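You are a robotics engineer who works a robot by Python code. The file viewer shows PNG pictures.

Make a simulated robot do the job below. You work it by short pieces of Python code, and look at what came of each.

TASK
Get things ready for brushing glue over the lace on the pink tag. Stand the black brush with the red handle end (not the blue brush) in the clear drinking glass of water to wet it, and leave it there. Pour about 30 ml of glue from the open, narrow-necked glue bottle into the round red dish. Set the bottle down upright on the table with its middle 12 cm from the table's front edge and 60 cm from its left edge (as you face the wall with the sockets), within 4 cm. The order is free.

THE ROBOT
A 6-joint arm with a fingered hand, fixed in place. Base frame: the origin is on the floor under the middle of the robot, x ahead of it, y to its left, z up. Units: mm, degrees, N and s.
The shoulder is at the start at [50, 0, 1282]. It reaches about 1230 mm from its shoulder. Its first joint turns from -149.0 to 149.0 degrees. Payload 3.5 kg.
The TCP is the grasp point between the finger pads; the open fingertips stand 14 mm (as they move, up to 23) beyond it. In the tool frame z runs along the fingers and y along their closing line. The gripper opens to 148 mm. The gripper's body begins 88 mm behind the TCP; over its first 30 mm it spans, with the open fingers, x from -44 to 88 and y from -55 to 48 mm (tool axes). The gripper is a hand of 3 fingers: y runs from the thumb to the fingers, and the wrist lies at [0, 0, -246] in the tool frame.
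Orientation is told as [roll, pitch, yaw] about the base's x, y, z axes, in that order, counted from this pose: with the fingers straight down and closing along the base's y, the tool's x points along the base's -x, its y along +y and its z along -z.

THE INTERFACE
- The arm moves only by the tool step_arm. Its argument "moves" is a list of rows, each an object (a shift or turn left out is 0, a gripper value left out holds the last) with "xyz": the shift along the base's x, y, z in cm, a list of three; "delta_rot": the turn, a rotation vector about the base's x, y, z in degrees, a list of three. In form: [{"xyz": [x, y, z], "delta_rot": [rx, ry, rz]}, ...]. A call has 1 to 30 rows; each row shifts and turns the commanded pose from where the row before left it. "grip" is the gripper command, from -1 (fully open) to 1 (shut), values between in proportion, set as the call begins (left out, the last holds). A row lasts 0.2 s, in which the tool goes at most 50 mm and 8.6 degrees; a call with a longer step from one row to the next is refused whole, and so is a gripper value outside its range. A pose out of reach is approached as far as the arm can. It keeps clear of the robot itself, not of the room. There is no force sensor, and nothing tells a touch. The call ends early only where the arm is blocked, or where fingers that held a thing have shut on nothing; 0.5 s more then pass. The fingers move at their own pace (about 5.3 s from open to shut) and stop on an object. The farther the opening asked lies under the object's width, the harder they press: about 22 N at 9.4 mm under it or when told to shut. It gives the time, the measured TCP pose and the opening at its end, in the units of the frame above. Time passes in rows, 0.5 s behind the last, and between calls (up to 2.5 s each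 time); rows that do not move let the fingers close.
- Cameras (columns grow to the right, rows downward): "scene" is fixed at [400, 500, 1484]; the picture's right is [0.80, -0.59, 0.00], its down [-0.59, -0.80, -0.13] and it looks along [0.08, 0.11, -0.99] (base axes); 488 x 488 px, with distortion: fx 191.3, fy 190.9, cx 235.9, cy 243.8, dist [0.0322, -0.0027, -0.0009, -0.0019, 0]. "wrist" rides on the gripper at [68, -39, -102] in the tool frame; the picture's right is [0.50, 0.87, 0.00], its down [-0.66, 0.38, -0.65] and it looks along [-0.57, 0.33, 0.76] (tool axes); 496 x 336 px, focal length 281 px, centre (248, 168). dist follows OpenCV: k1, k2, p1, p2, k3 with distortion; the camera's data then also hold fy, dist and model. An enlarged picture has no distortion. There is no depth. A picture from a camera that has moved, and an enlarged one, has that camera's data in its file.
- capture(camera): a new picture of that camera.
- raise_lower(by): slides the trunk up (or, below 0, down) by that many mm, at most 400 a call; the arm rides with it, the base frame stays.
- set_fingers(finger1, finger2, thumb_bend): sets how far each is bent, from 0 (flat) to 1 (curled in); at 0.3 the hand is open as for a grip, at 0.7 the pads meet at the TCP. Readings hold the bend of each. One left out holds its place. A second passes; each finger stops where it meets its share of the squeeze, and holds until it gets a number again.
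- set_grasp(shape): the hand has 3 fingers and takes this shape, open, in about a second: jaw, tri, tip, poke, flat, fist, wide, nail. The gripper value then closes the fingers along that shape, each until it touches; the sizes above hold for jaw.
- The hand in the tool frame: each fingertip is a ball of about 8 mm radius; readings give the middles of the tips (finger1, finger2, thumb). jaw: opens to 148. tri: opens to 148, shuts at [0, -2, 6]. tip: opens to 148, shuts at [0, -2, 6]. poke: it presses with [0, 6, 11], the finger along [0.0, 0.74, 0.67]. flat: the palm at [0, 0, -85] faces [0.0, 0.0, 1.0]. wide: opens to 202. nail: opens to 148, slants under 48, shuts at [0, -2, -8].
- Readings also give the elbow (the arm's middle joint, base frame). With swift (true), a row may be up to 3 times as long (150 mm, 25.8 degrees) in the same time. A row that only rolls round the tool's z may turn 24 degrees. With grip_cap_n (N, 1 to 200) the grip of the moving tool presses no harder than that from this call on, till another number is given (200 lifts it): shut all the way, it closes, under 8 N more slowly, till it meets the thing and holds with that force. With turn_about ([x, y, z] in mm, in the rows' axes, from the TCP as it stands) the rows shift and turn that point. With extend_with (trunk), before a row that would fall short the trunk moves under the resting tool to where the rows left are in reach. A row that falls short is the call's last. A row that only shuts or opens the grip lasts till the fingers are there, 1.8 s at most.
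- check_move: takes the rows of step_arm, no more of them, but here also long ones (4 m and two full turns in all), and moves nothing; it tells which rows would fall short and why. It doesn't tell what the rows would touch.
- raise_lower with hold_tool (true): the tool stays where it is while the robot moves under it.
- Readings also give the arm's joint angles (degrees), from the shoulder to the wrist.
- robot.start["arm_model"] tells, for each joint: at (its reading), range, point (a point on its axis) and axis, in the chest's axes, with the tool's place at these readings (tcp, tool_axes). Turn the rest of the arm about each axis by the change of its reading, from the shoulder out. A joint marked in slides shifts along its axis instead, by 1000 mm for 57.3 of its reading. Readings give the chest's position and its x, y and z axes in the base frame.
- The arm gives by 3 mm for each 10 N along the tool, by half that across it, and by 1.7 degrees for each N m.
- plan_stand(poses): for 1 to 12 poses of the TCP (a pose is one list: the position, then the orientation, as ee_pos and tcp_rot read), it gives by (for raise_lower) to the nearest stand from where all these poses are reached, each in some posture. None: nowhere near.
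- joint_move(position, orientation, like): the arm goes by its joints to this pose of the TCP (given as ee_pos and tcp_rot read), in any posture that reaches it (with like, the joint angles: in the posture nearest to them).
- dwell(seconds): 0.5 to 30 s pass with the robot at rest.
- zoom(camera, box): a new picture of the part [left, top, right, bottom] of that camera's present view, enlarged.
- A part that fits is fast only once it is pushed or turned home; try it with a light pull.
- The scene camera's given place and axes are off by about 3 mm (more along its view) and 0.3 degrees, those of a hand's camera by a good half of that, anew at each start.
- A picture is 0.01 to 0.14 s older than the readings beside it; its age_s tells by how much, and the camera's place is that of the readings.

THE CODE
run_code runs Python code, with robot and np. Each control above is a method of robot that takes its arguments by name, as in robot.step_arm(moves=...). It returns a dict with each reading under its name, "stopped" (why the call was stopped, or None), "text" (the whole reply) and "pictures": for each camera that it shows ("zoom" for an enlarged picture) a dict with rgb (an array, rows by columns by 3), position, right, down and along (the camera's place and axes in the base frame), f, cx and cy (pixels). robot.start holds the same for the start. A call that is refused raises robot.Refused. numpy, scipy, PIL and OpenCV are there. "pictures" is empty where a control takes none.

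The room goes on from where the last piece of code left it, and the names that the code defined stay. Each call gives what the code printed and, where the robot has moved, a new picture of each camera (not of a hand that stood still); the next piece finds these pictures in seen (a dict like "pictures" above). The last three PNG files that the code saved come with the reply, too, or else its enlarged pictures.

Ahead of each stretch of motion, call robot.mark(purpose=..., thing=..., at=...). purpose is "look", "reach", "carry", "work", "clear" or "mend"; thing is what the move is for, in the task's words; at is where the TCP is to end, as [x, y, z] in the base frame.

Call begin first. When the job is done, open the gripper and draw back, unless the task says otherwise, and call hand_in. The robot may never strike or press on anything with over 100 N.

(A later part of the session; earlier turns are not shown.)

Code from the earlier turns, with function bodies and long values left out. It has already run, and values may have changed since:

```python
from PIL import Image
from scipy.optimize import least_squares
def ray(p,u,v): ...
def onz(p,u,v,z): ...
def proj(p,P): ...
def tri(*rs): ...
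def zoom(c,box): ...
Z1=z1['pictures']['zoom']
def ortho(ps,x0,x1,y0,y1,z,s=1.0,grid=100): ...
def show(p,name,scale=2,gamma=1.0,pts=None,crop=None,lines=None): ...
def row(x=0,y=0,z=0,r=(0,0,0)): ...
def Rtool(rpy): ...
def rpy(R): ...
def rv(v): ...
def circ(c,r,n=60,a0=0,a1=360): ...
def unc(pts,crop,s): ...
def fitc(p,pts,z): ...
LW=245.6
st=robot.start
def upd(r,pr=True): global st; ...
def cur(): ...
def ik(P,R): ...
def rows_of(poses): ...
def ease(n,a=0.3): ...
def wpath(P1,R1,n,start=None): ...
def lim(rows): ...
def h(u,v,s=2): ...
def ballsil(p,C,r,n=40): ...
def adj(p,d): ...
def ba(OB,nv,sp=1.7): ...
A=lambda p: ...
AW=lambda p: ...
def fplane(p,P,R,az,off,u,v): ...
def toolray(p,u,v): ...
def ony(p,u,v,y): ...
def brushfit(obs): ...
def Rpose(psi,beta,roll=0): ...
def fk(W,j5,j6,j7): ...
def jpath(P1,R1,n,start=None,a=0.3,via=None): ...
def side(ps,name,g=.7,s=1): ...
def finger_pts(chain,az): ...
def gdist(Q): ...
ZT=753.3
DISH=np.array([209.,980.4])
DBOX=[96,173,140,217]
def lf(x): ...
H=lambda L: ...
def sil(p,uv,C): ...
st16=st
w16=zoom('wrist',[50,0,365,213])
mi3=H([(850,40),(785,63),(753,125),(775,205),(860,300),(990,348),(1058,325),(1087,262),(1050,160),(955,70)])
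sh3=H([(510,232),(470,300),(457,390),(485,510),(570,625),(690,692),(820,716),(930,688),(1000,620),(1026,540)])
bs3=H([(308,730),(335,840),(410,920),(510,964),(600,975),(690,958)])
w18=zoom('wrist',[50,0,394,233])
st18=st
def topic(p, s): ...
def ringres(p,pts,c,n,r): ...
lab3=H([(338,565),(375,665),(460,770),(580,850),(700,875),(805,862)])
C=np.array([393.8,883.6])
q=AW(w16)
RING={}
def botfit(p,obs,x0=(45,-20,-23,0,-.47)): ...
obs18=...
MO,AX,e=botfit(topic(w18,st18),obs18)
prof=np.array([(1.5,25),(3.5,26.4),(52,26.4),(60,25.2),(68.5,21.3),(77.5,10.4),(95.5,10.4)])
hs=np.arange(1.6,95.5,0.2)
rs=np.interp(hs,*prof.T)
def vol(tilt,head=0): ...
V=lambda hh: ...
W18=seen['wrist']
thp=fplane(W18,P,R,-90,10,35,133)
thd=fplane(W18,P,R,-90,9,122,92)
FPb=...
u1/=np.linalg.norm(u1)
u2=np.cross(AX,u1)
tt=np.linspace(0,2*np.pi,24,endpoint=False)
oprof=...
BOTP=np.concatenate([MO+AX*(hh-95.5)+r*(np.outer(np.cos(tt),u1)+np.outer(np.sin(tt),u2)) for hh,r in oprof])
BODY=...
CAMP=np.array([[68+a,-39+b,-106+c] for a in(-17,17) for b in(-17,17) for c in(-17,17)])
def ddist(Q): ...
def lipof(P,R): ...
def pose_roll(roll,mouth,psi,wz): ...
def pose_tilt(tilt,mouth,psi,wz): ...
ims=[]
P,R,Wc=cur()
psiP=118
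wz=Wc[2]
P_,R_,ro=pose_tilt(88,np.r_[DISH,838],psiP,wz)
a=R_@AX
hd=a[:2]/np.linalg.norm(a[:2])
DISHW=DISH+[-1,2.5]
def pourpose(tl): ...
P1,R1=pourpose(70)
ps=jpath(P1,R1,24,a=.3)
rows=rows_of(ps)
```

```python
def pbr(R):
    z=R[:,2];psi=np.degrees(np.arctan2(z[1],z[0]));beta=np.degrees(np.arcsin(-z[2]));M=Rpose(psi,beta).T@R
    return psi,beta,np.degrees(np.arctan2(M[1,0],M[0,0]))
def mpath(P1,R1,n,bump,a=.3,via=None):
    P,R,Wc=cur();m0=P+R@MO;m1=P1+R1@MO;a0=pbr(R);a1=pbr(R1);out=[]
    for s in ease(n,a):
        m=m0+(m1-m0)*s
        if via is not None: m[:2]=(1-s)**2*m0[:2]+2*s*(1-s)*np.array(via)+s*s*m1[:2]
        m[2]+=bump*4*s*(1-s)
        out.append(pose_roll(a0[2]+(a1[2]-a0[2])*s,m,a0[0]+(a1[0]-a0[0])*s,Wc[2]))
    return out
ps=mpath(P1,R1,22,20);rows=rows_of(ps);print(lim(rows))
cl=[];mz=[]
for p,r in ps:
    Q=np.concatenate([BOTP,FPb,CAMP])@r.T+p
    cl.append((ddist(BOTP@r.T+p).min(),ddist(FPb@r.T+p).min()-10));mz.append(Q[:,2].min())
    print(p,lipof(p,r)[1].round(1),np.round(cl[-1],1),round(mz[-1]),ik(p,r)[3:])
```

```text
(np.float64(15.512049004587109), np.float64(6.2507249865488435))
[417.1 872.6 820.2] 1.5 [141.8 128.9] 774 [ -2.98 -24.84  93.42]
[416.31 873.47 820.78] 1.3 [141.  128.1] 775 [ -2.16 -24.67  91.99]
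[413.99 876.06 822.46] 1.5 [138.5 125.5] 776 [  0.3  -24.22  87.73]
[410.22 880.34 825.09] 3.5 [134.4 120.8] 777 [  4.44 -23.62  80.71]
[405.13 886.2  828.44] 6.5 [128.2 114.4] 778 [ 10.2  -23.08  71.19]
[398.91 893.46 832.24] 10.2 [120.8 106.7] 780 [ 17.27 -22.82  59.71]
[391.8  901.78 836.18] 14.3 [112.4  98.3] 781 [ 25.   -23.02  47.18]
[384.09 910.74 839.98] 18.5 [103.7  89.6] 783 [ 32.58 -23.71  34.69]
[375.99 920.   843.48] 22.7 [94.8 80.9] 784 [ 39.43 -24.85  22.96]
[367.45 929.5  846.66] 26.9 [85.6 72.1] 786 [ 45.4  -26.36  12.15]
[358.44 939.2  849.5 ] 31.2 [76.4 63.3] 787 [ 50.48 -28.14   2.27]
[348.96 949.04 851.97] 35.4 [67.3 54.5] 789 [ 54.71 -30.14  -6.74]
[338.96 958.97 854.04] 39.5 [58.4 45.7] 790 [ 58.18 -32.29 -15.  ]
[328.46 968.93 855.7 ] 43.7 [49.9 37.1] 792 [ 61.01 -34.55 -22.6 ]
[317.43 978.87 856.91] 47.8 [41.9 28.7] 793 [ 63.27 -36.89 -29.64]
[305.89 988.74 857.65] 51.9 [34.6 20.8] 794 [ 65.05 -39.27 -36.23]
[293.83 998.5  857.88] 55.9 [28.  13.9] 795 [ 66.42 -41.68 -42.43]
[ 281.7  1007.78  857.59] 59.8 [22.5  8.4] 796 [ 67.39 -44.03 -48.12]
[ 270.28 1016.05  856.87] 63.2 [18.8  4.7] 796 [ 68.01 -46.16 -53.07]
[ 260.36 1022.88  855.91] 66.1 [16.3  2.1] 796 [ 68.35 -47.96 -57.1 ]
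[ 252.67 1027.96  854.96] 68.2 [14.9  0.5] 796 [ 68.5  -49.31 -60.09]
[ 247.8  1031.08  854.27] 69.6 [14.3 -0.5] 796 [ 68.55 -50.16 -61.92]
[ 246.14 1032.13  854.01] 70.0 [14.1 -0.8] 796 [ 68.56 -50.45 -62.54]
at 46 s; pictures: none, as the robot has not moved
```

```python
def pourpose(tl): return pose_tilt(tl,np.r_[DISHW-10*hd,840+max(-3,90-tl)*1.15],psiP,wz)[:2]
for tl in (70,75,80,85,90,95,100):
    p,r=pourpose(tl);print(tl,lipof(p,r)[0],ddist(BOTP@r.T+p).min().round(1),(ddist(FPb@r.T+p).min()-10).round(1))
P1,R1=pourpose(72)
ps=mpath(P1,R1,22,16);rows=rows_of(ps);print(lim(rows))
c=min(ddist(FPb@r.T+p).min()-10 for p,r in ps);mz=min((BOTP@r.T+p)[:,2].min() for p,r in ps);print(c,mz)
ck=robot.check_move(moves=rows)['text'];print(ck)
if c>6 and mz>770 and 'every row' in ck:
    robot.mark(purpose='carry',thing='glue bottle',at=[float(v) for v in P1])
    upd(robot.step_arm(moves=rows))
    w19=zoom('wrist',[50,0,394,233]);show(w19,'a.png',3,.8);st19=st
    s19=zoom('scene',[75,135,175,235]);show(s19,'b.png',2,.6)
```

```text
70 [211.6  988.26 853.23] 22.5 8.0
75 [212.17 988.91 847.2 ] 21.6 6.6
80 [212.75 989.58 841.26] 20.2 6.6
85 [213.32 990.28 835.39] 18.2 7.8
90 [213.86 991.   829.6 ] 16.4 9.8
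95 [214.37 991.76 826.19] 16.6 13.0
100 [214.82 992.53 826.31] 20.4 18.0
(np.float64(15.640529996693731), np.float64(6.3287583527548685))
7.33594396719722 774.4613605922757
every row is in reach
fingertips at the last pose, as now bent (base frame): [[230.0, 1036.0, 875.0], [260.0, 1051.0, 871.0], [239.0, 1026.0, 814.0]]
{'stopped': None, 'time_s': 50.7, 'ee_pos': [246.8, 1032.7, 861.4], 'tcp_rot': [75.2, 11.8, 25.2], 'finger_gap': 48.0, 'bend': [0.64, 0.62, 0.54], 'fingertips': [[15.6, 11.2, 6.8], [-17.9, 13.7, 7.0], [0.3, -50.2, 9.2]], 'joint angles': [-69.4, 0.0, 12.5, 12.7, 71.2, -50.4, -65.6], 'chest position': [-0.2, -0.4, 924.1]}
at 53 s; pictures: scene, wrist, a.png, b.png
```

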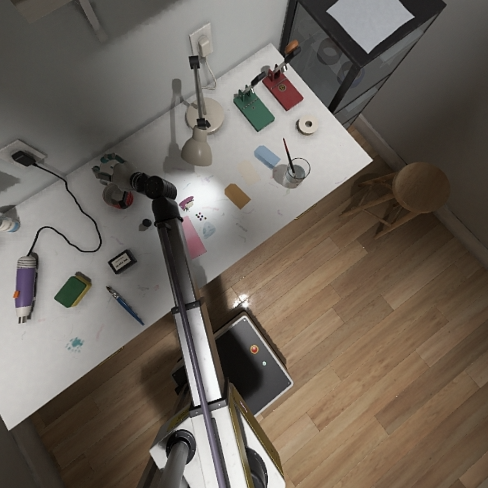

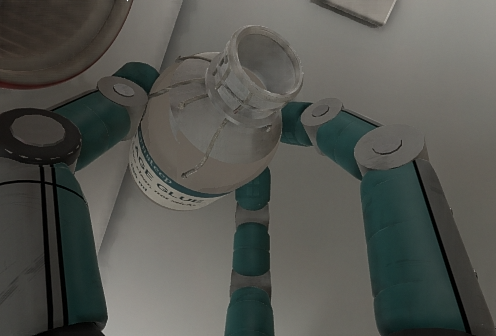

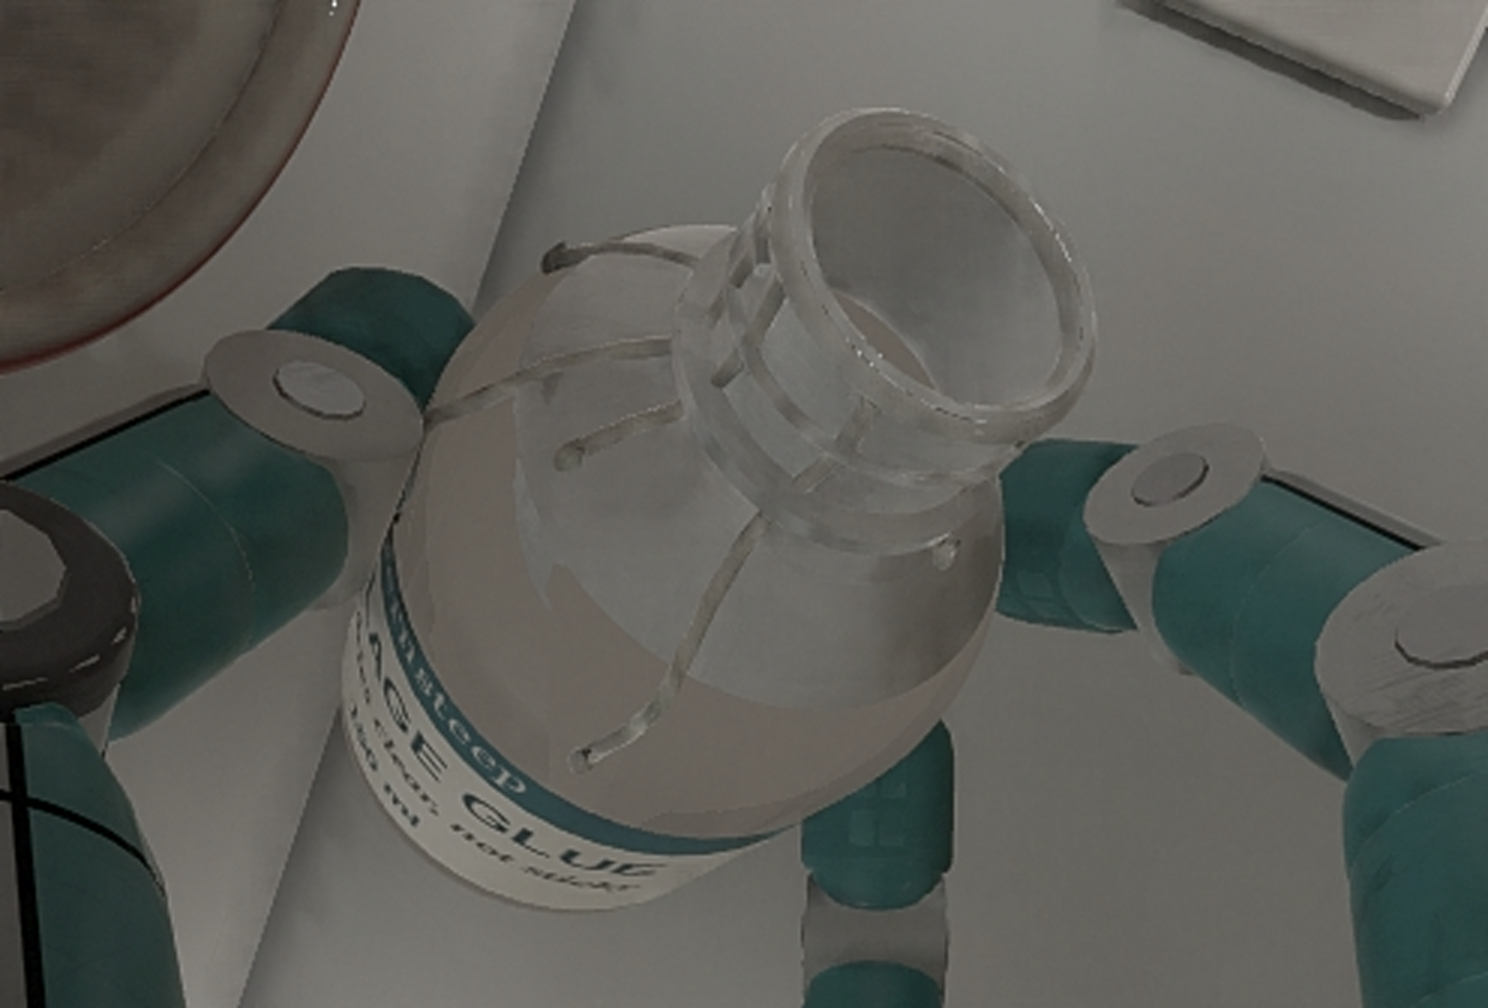

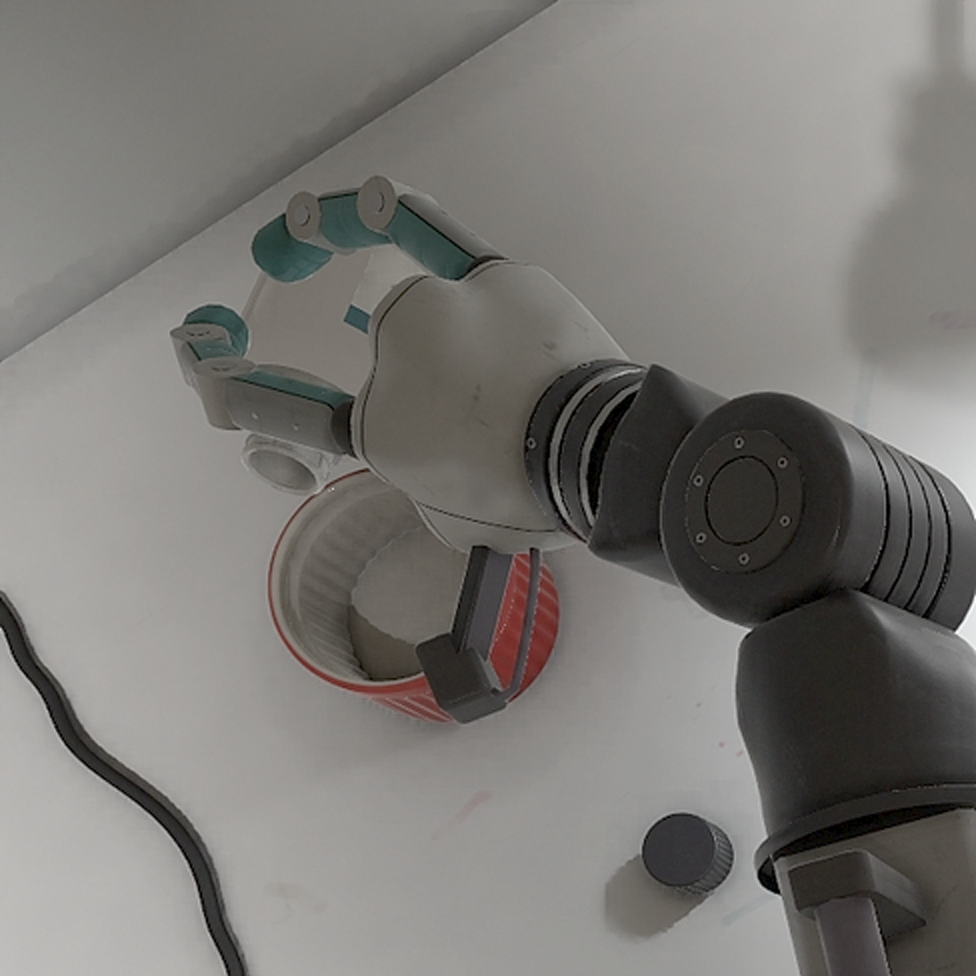

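```python
P,R,Wc=cur();print(lipof(P,R));W19=seen['wrist']
def zavg(c,box,n=6):
    zs=[zoom(c,box) for _ in range(n)];q=dict(zs[0]);q['rgb']=np.mean([z['rgb'].astype(float) for z in zs],0);return q
def stretch(p,name,lo,hi,s=2,pts=None,crop=None):
    q=dict(p);q['rgb']=np.clip((p['rgb']-lo)/(hi-lo),0,1)*255;return show(q,name,s,1,pts=pts,crop=crop)
rimw=[(133,0),(124,24),(105,52),(78,75),(50,86),(20,89),(0,87)]
for z in (795,797,799): print(z,fitc(AW(W19),rimw,z))
d72=zavg('scene',DBOX);stretch(d72,'a.png',30,150)
WB=[120,0,330,215]
b72=zavg('wrist',WB);stretch(b72,'b.png',45,115,3)
def onbottle(p,uv):
    P,R,_=cur();o,d=ray(AW(p),*uv);a=R@AX;b=P+R@(MO-95.5*AX)
    for t in np.arange(40,220,.1):
        X=o+t*d;hh=(X-b)@a
        if 1.5<hh<95.5 and np.linalg.norm(X-b-hh*a)<np.interp(hh,*prof.T): return X,hh
for uv in H([(551,580),(549,680),(545,770)]): print(onbottle(w19,uv))
lip,tl=lipof(P,R);print([(hdd,round(vol(tl,hdd),1),round(lip[2]+hdd,1)) for hdd in (-10,-8,-6,-4)])
```

```text
(array([212.35, 987.92, 849.78]), np.float64(71.81396378947157))
795 (array([205.91, 982.68,  45.06]), np.float64(0.35))
797 (array([206.67, 980.48,  43.74]), np.float64(0.34))
799 (array([207.42, 978.27,  42.43]), np.float64(0.33))
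(array([247.29, 998.49, 838.21]), np.float64(63.16456066326652))
(array([ 255.47, 1002.15,  839.78]), np.float64(56.05579890972157))
(array([ 265.81, 1012.29,  839.7 ]), np.float64(42.35774928490243))
[(-10, np.float64(68.4), np.float64(839.8)), (-8, np.float64(75.8), np.float64(841.8)), (-6, np.float64(83.2), np.float64(843.8)), (-4, np.float64(90.7), np.float64(845.8))]
at 53 s; pictures: a.png, b.png
```

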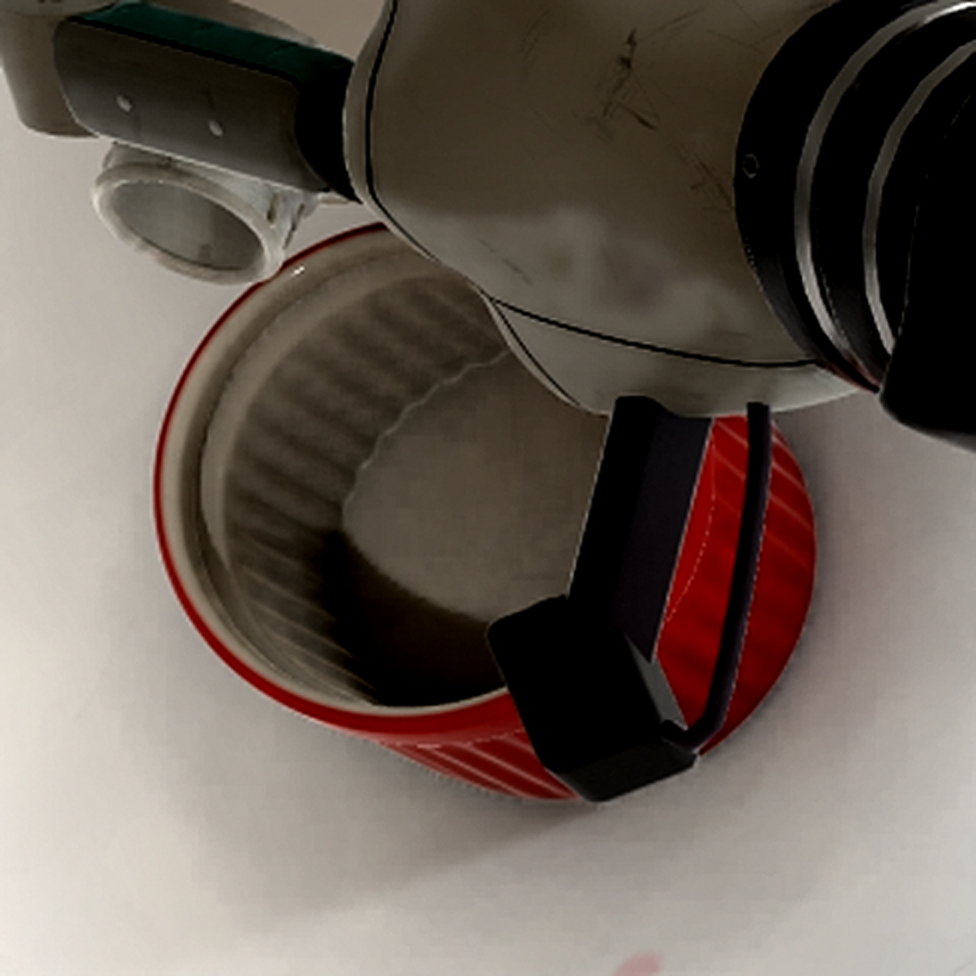

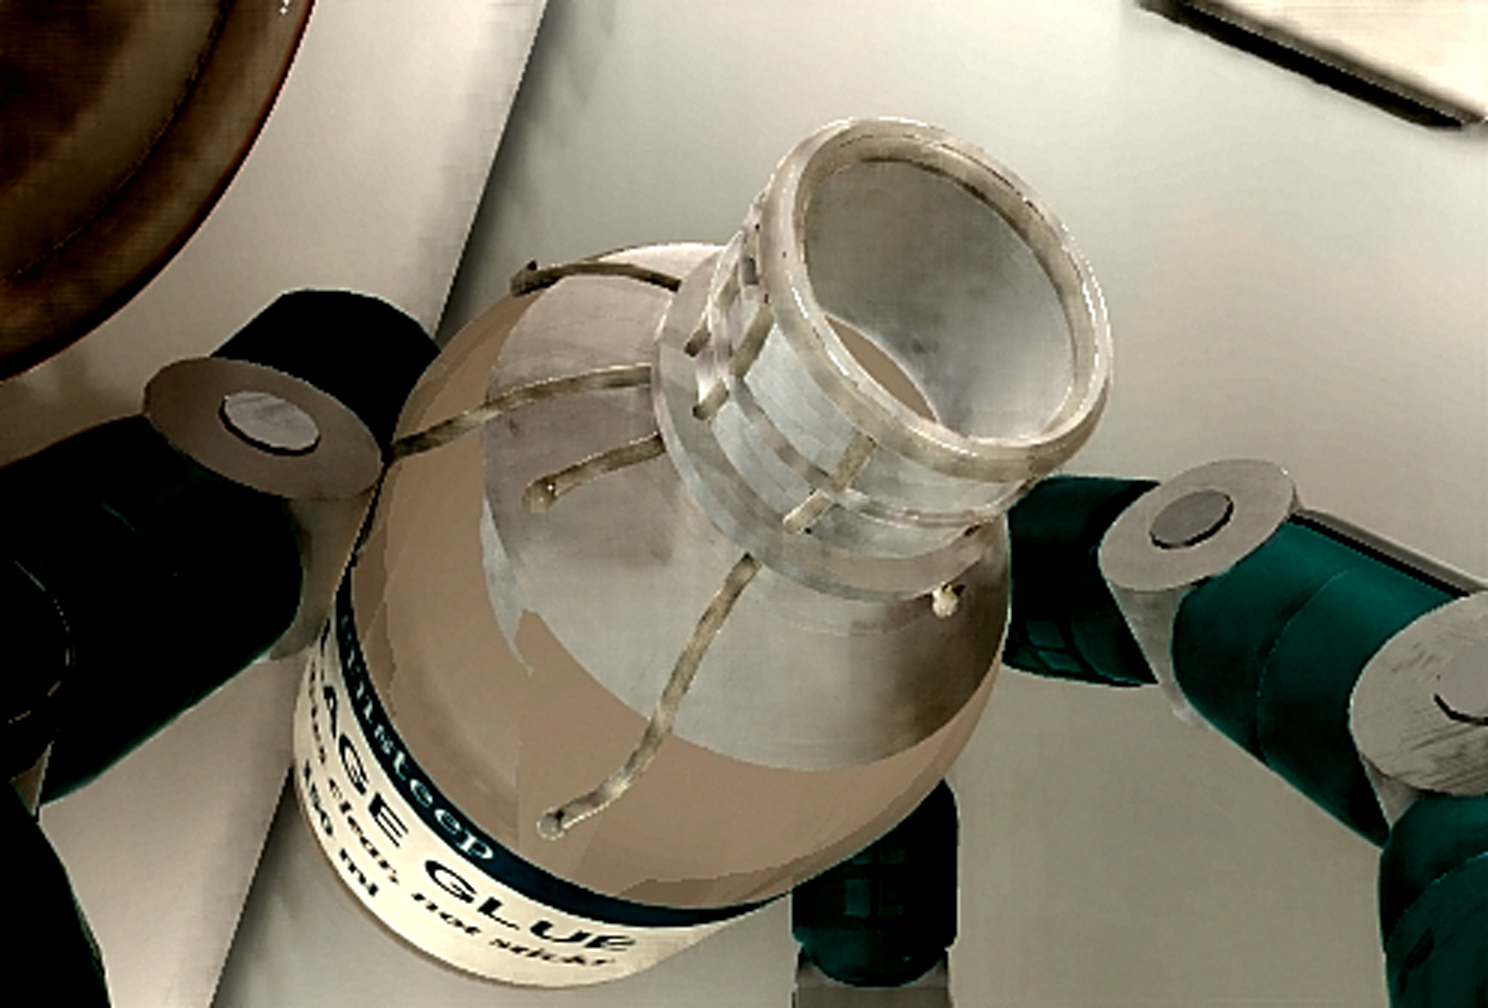

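```python
def tilt_to(t1,n):
    P,R,_=cur();t0=lipof(P,R)[1]
    ps=[pourpose(t0+(t1-t0)*s) for s in ease(n)]
    upd(robot.step_arm(moves=rows_of(ps)),False);P,R,_=cur();print(st['stopped'],st['time_s'],st['finger_gap'],lipof(P,R))
LOG=[]
def look(n=4):
    d=zavg('scene',DBOX,n);b=zavg('wrist',[20,0,337,215],n);LOG.append((st,d,b));stretch(d,'a.png',30,170);stretch(b,'b.png',35,135,3);return d,b
robot.mark(purpose='work',thing='pour glue into the round red dish',at=[float(v) for v in pourpose(90)[0]])
tilt_to(83,9);look();
```

```text
None 54.9 48.0 (array([215.24, 990.49, 835.9 ]), np.float64(83.19789467698526))
at 57 s; pictures: scene, wrist, a.png, b.png
```

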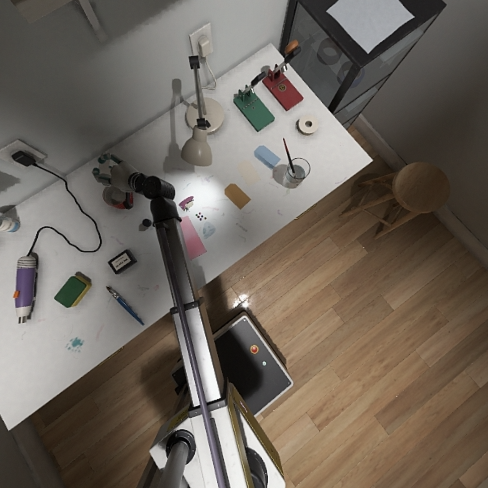

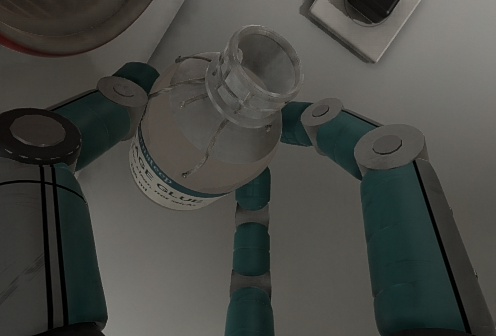

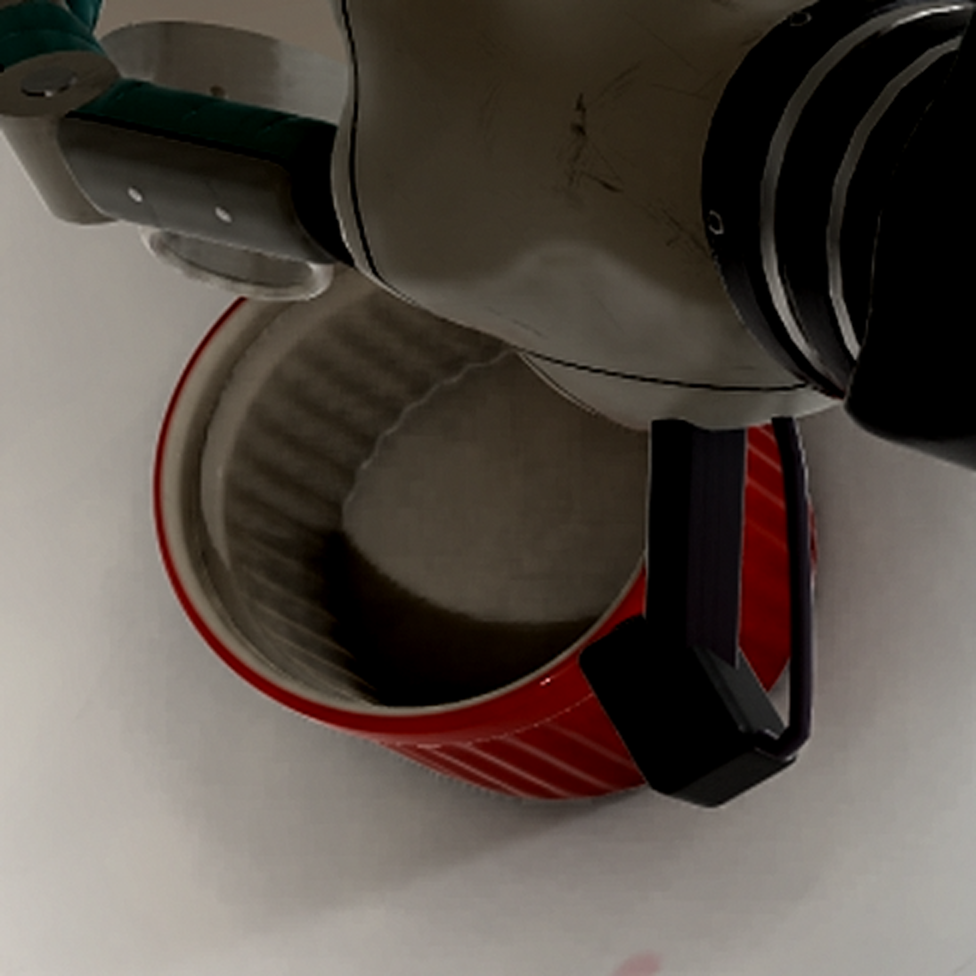

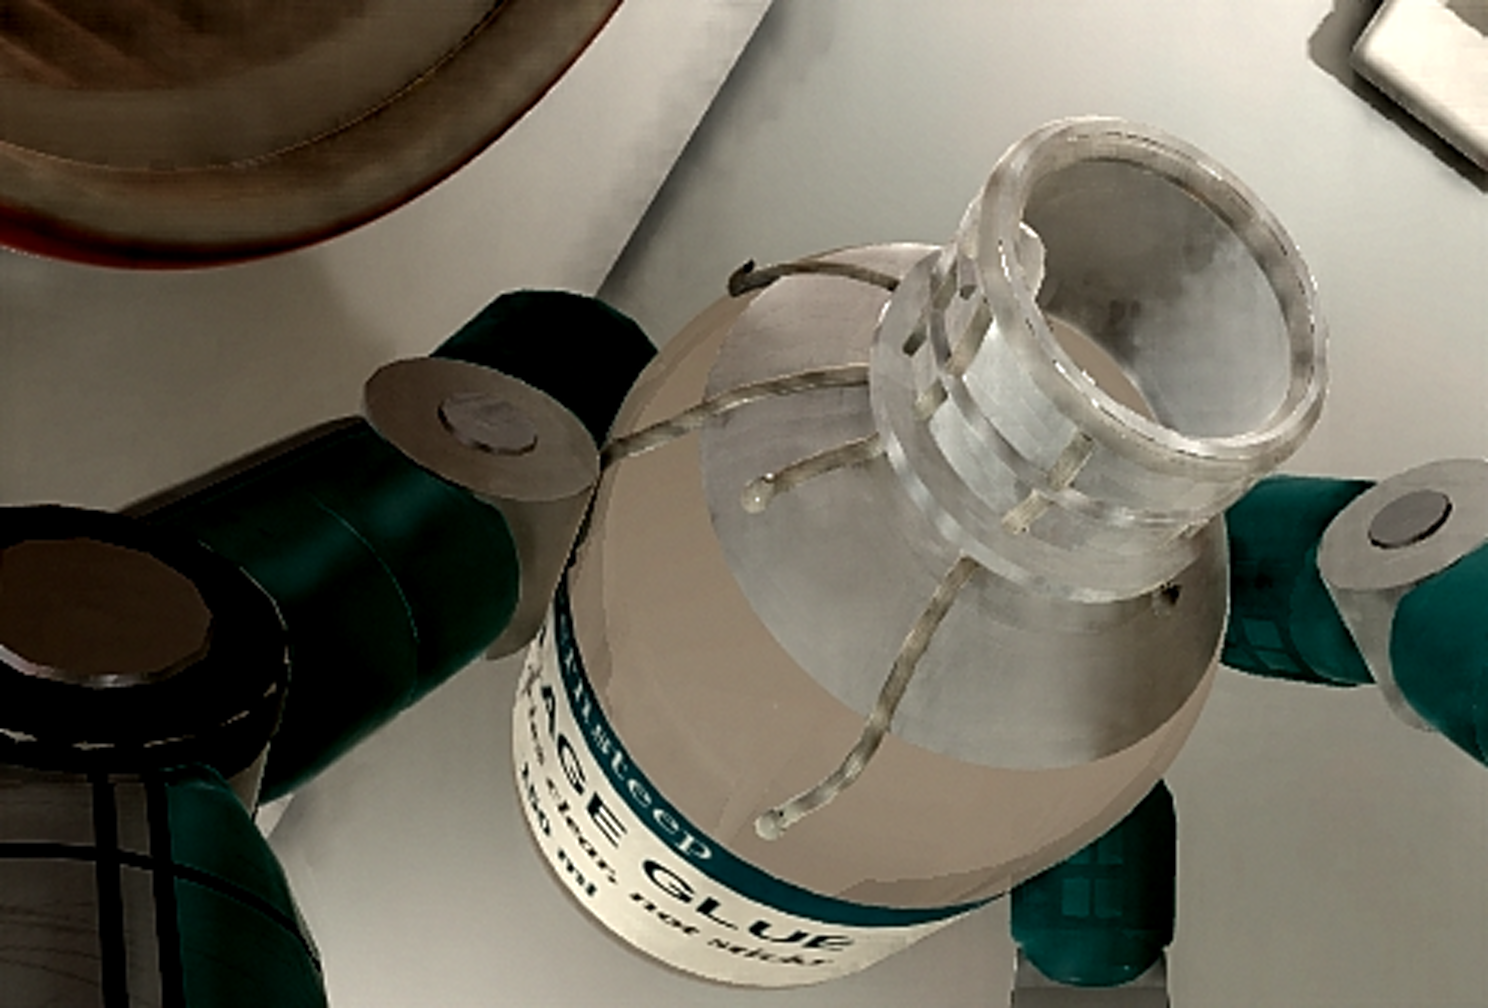

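```python
look();
```

```text
at 57 s; pictures: a.png, b.png
```

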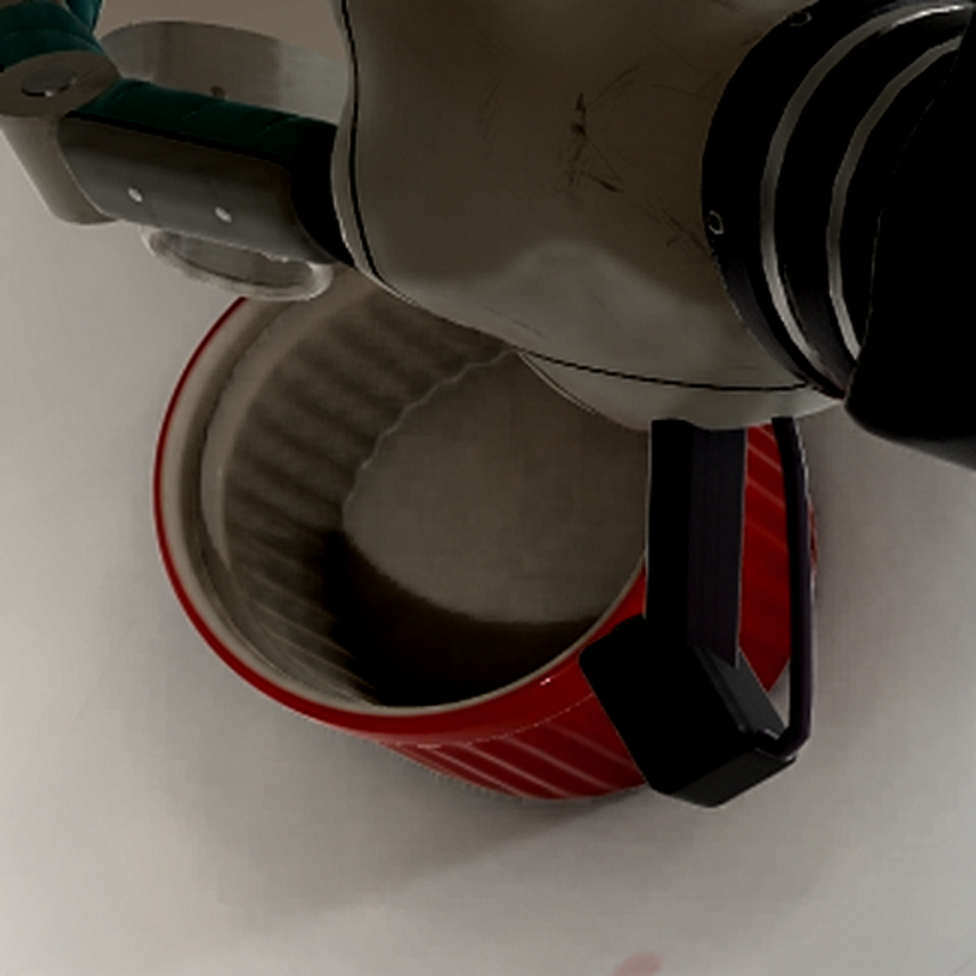

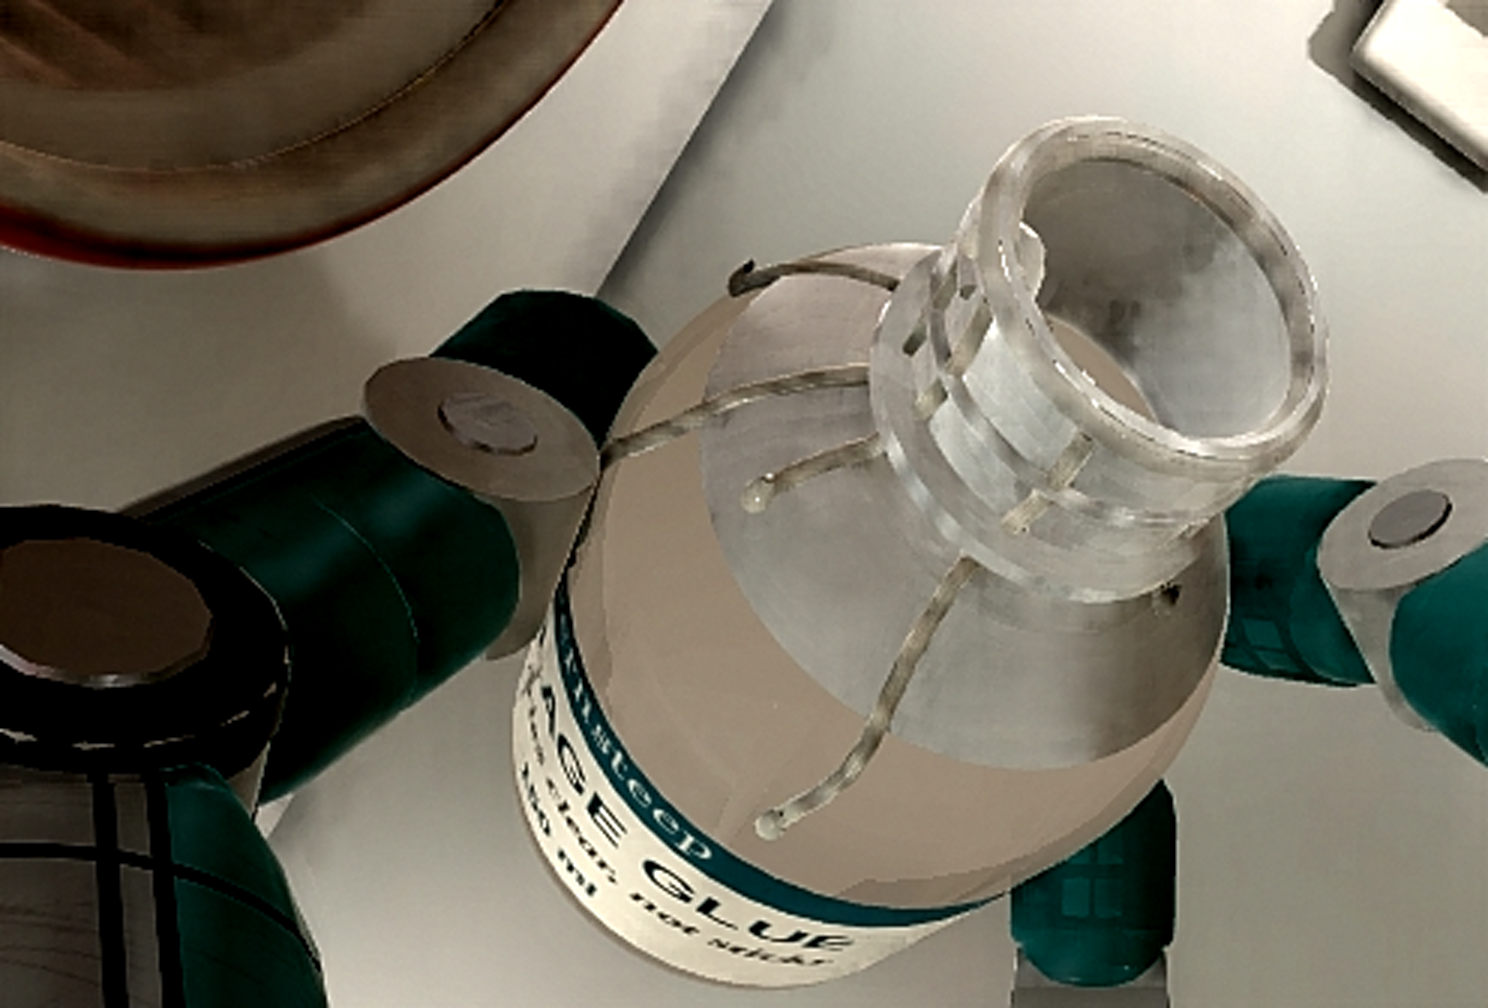

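```python
n83=zavg('wrist',[200,15,320,96],3);stretch(n83,'c.png',35,135,2)
tilt_to(87.5,5);look();
```

```text
None 58.7 48.0 (array([213.81, 991.03, 831.56]), np.float64(87.13230009151492))
at 59 s; pictures: scene, wrist, c.png, a.png, b.png
```

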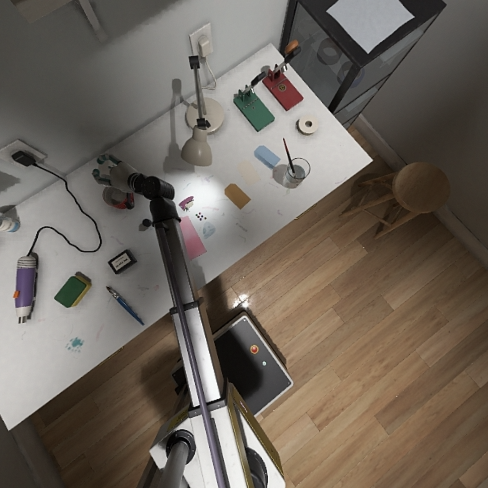

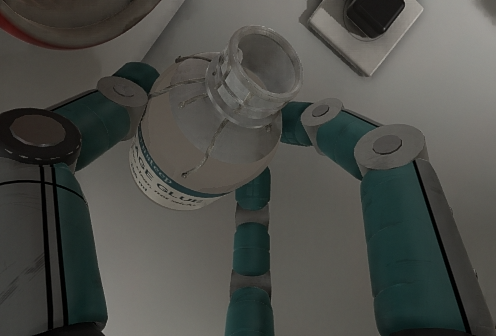

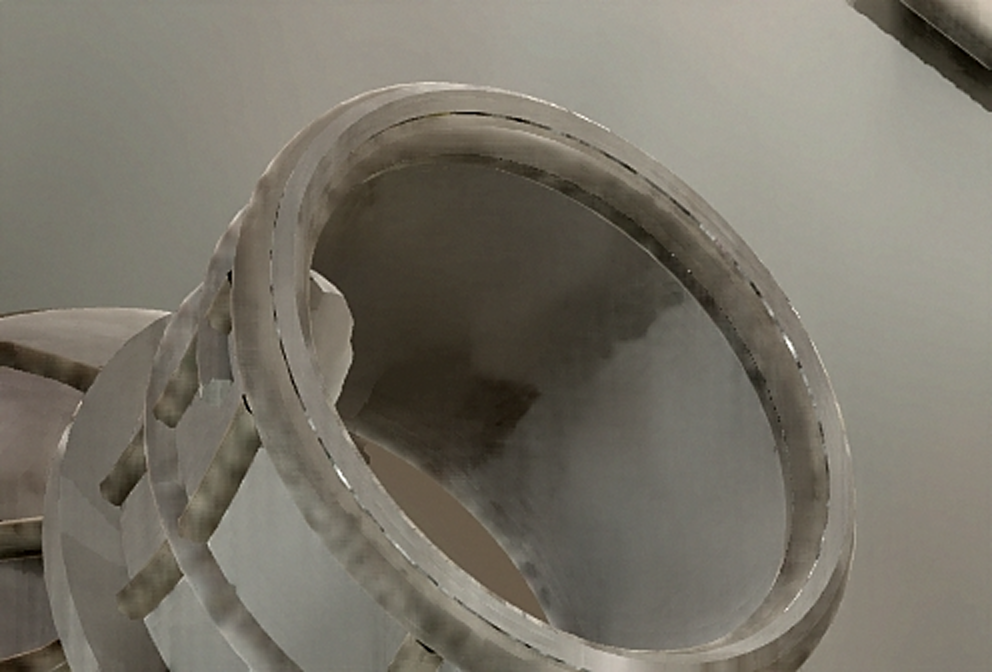

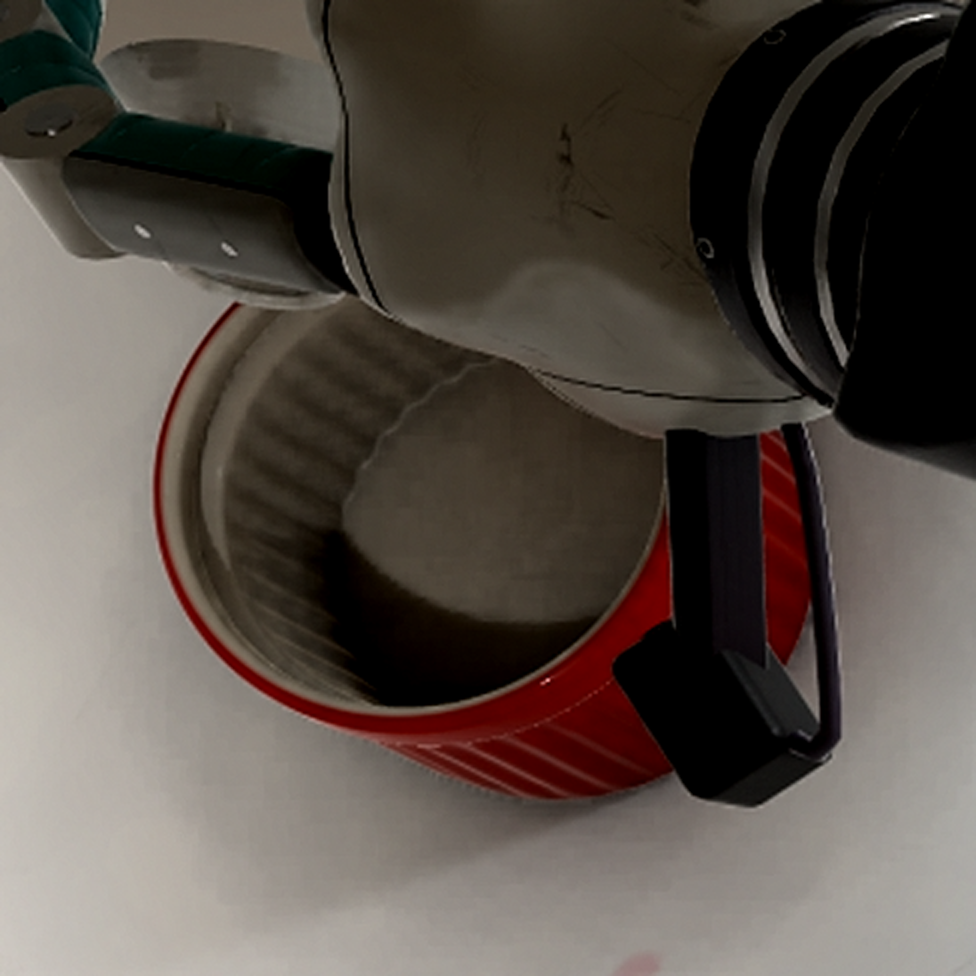

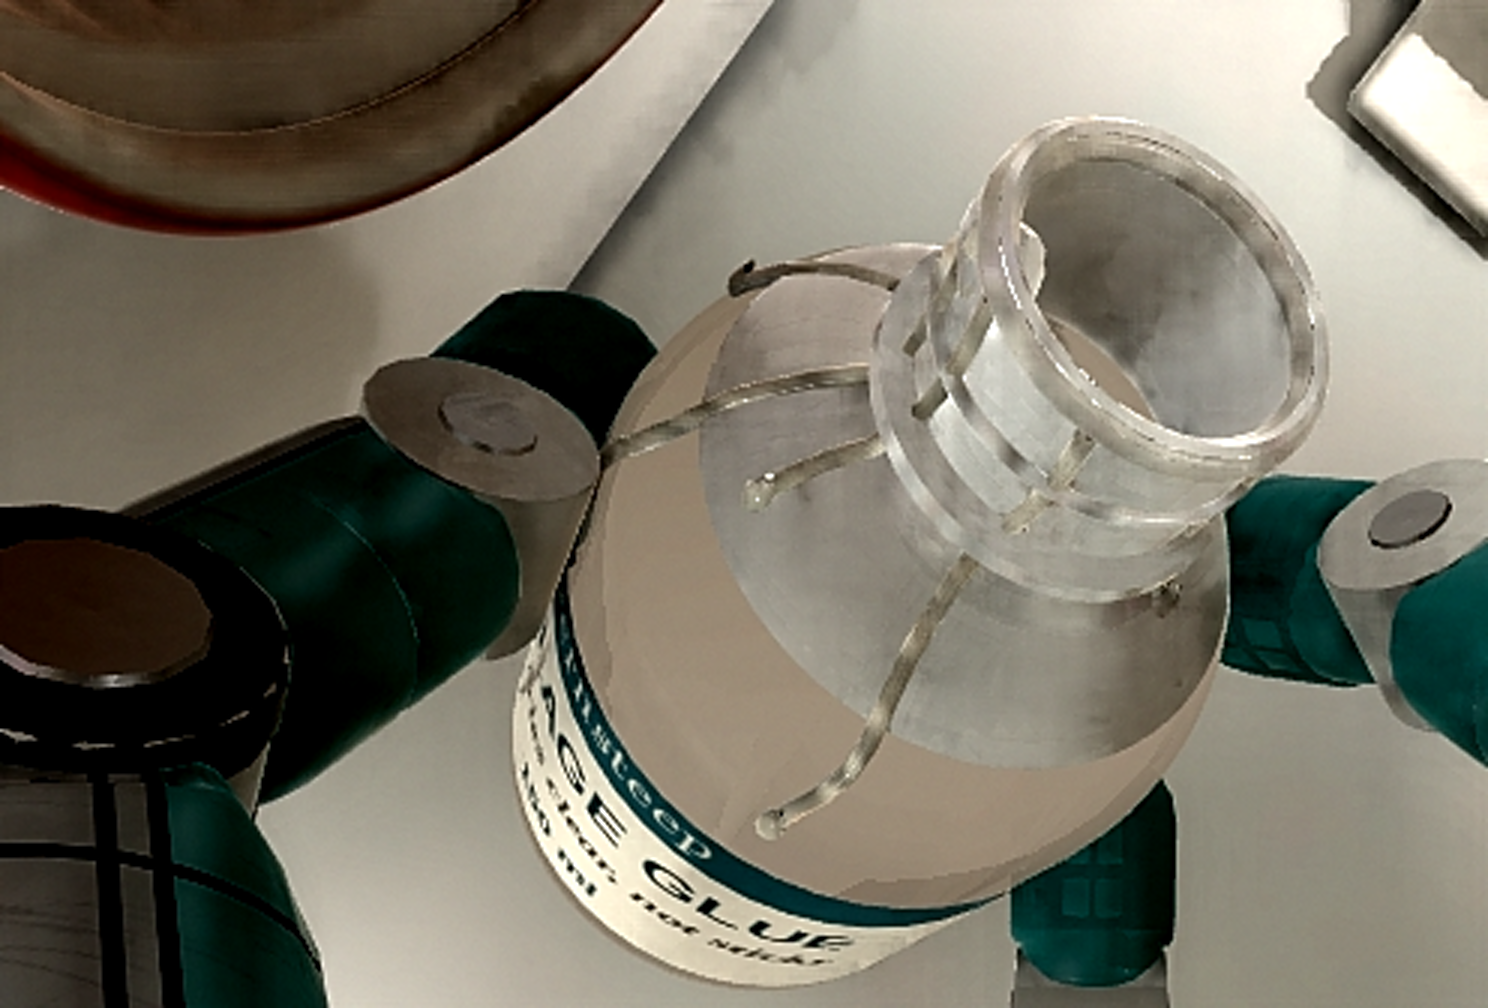

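```python
tilt_to(91,5);n91=zavg('wrist',[200,15,320,96],3);stretch(n91,'c.png',35,135,2);look();
```

```text
None 60.3 48.0 (array([214.83, 990.89, 827.6 ]), np.float64(91.03332385082474))
at 68 s; pictures: scene, wrist, c.png, a.png, b.png
```

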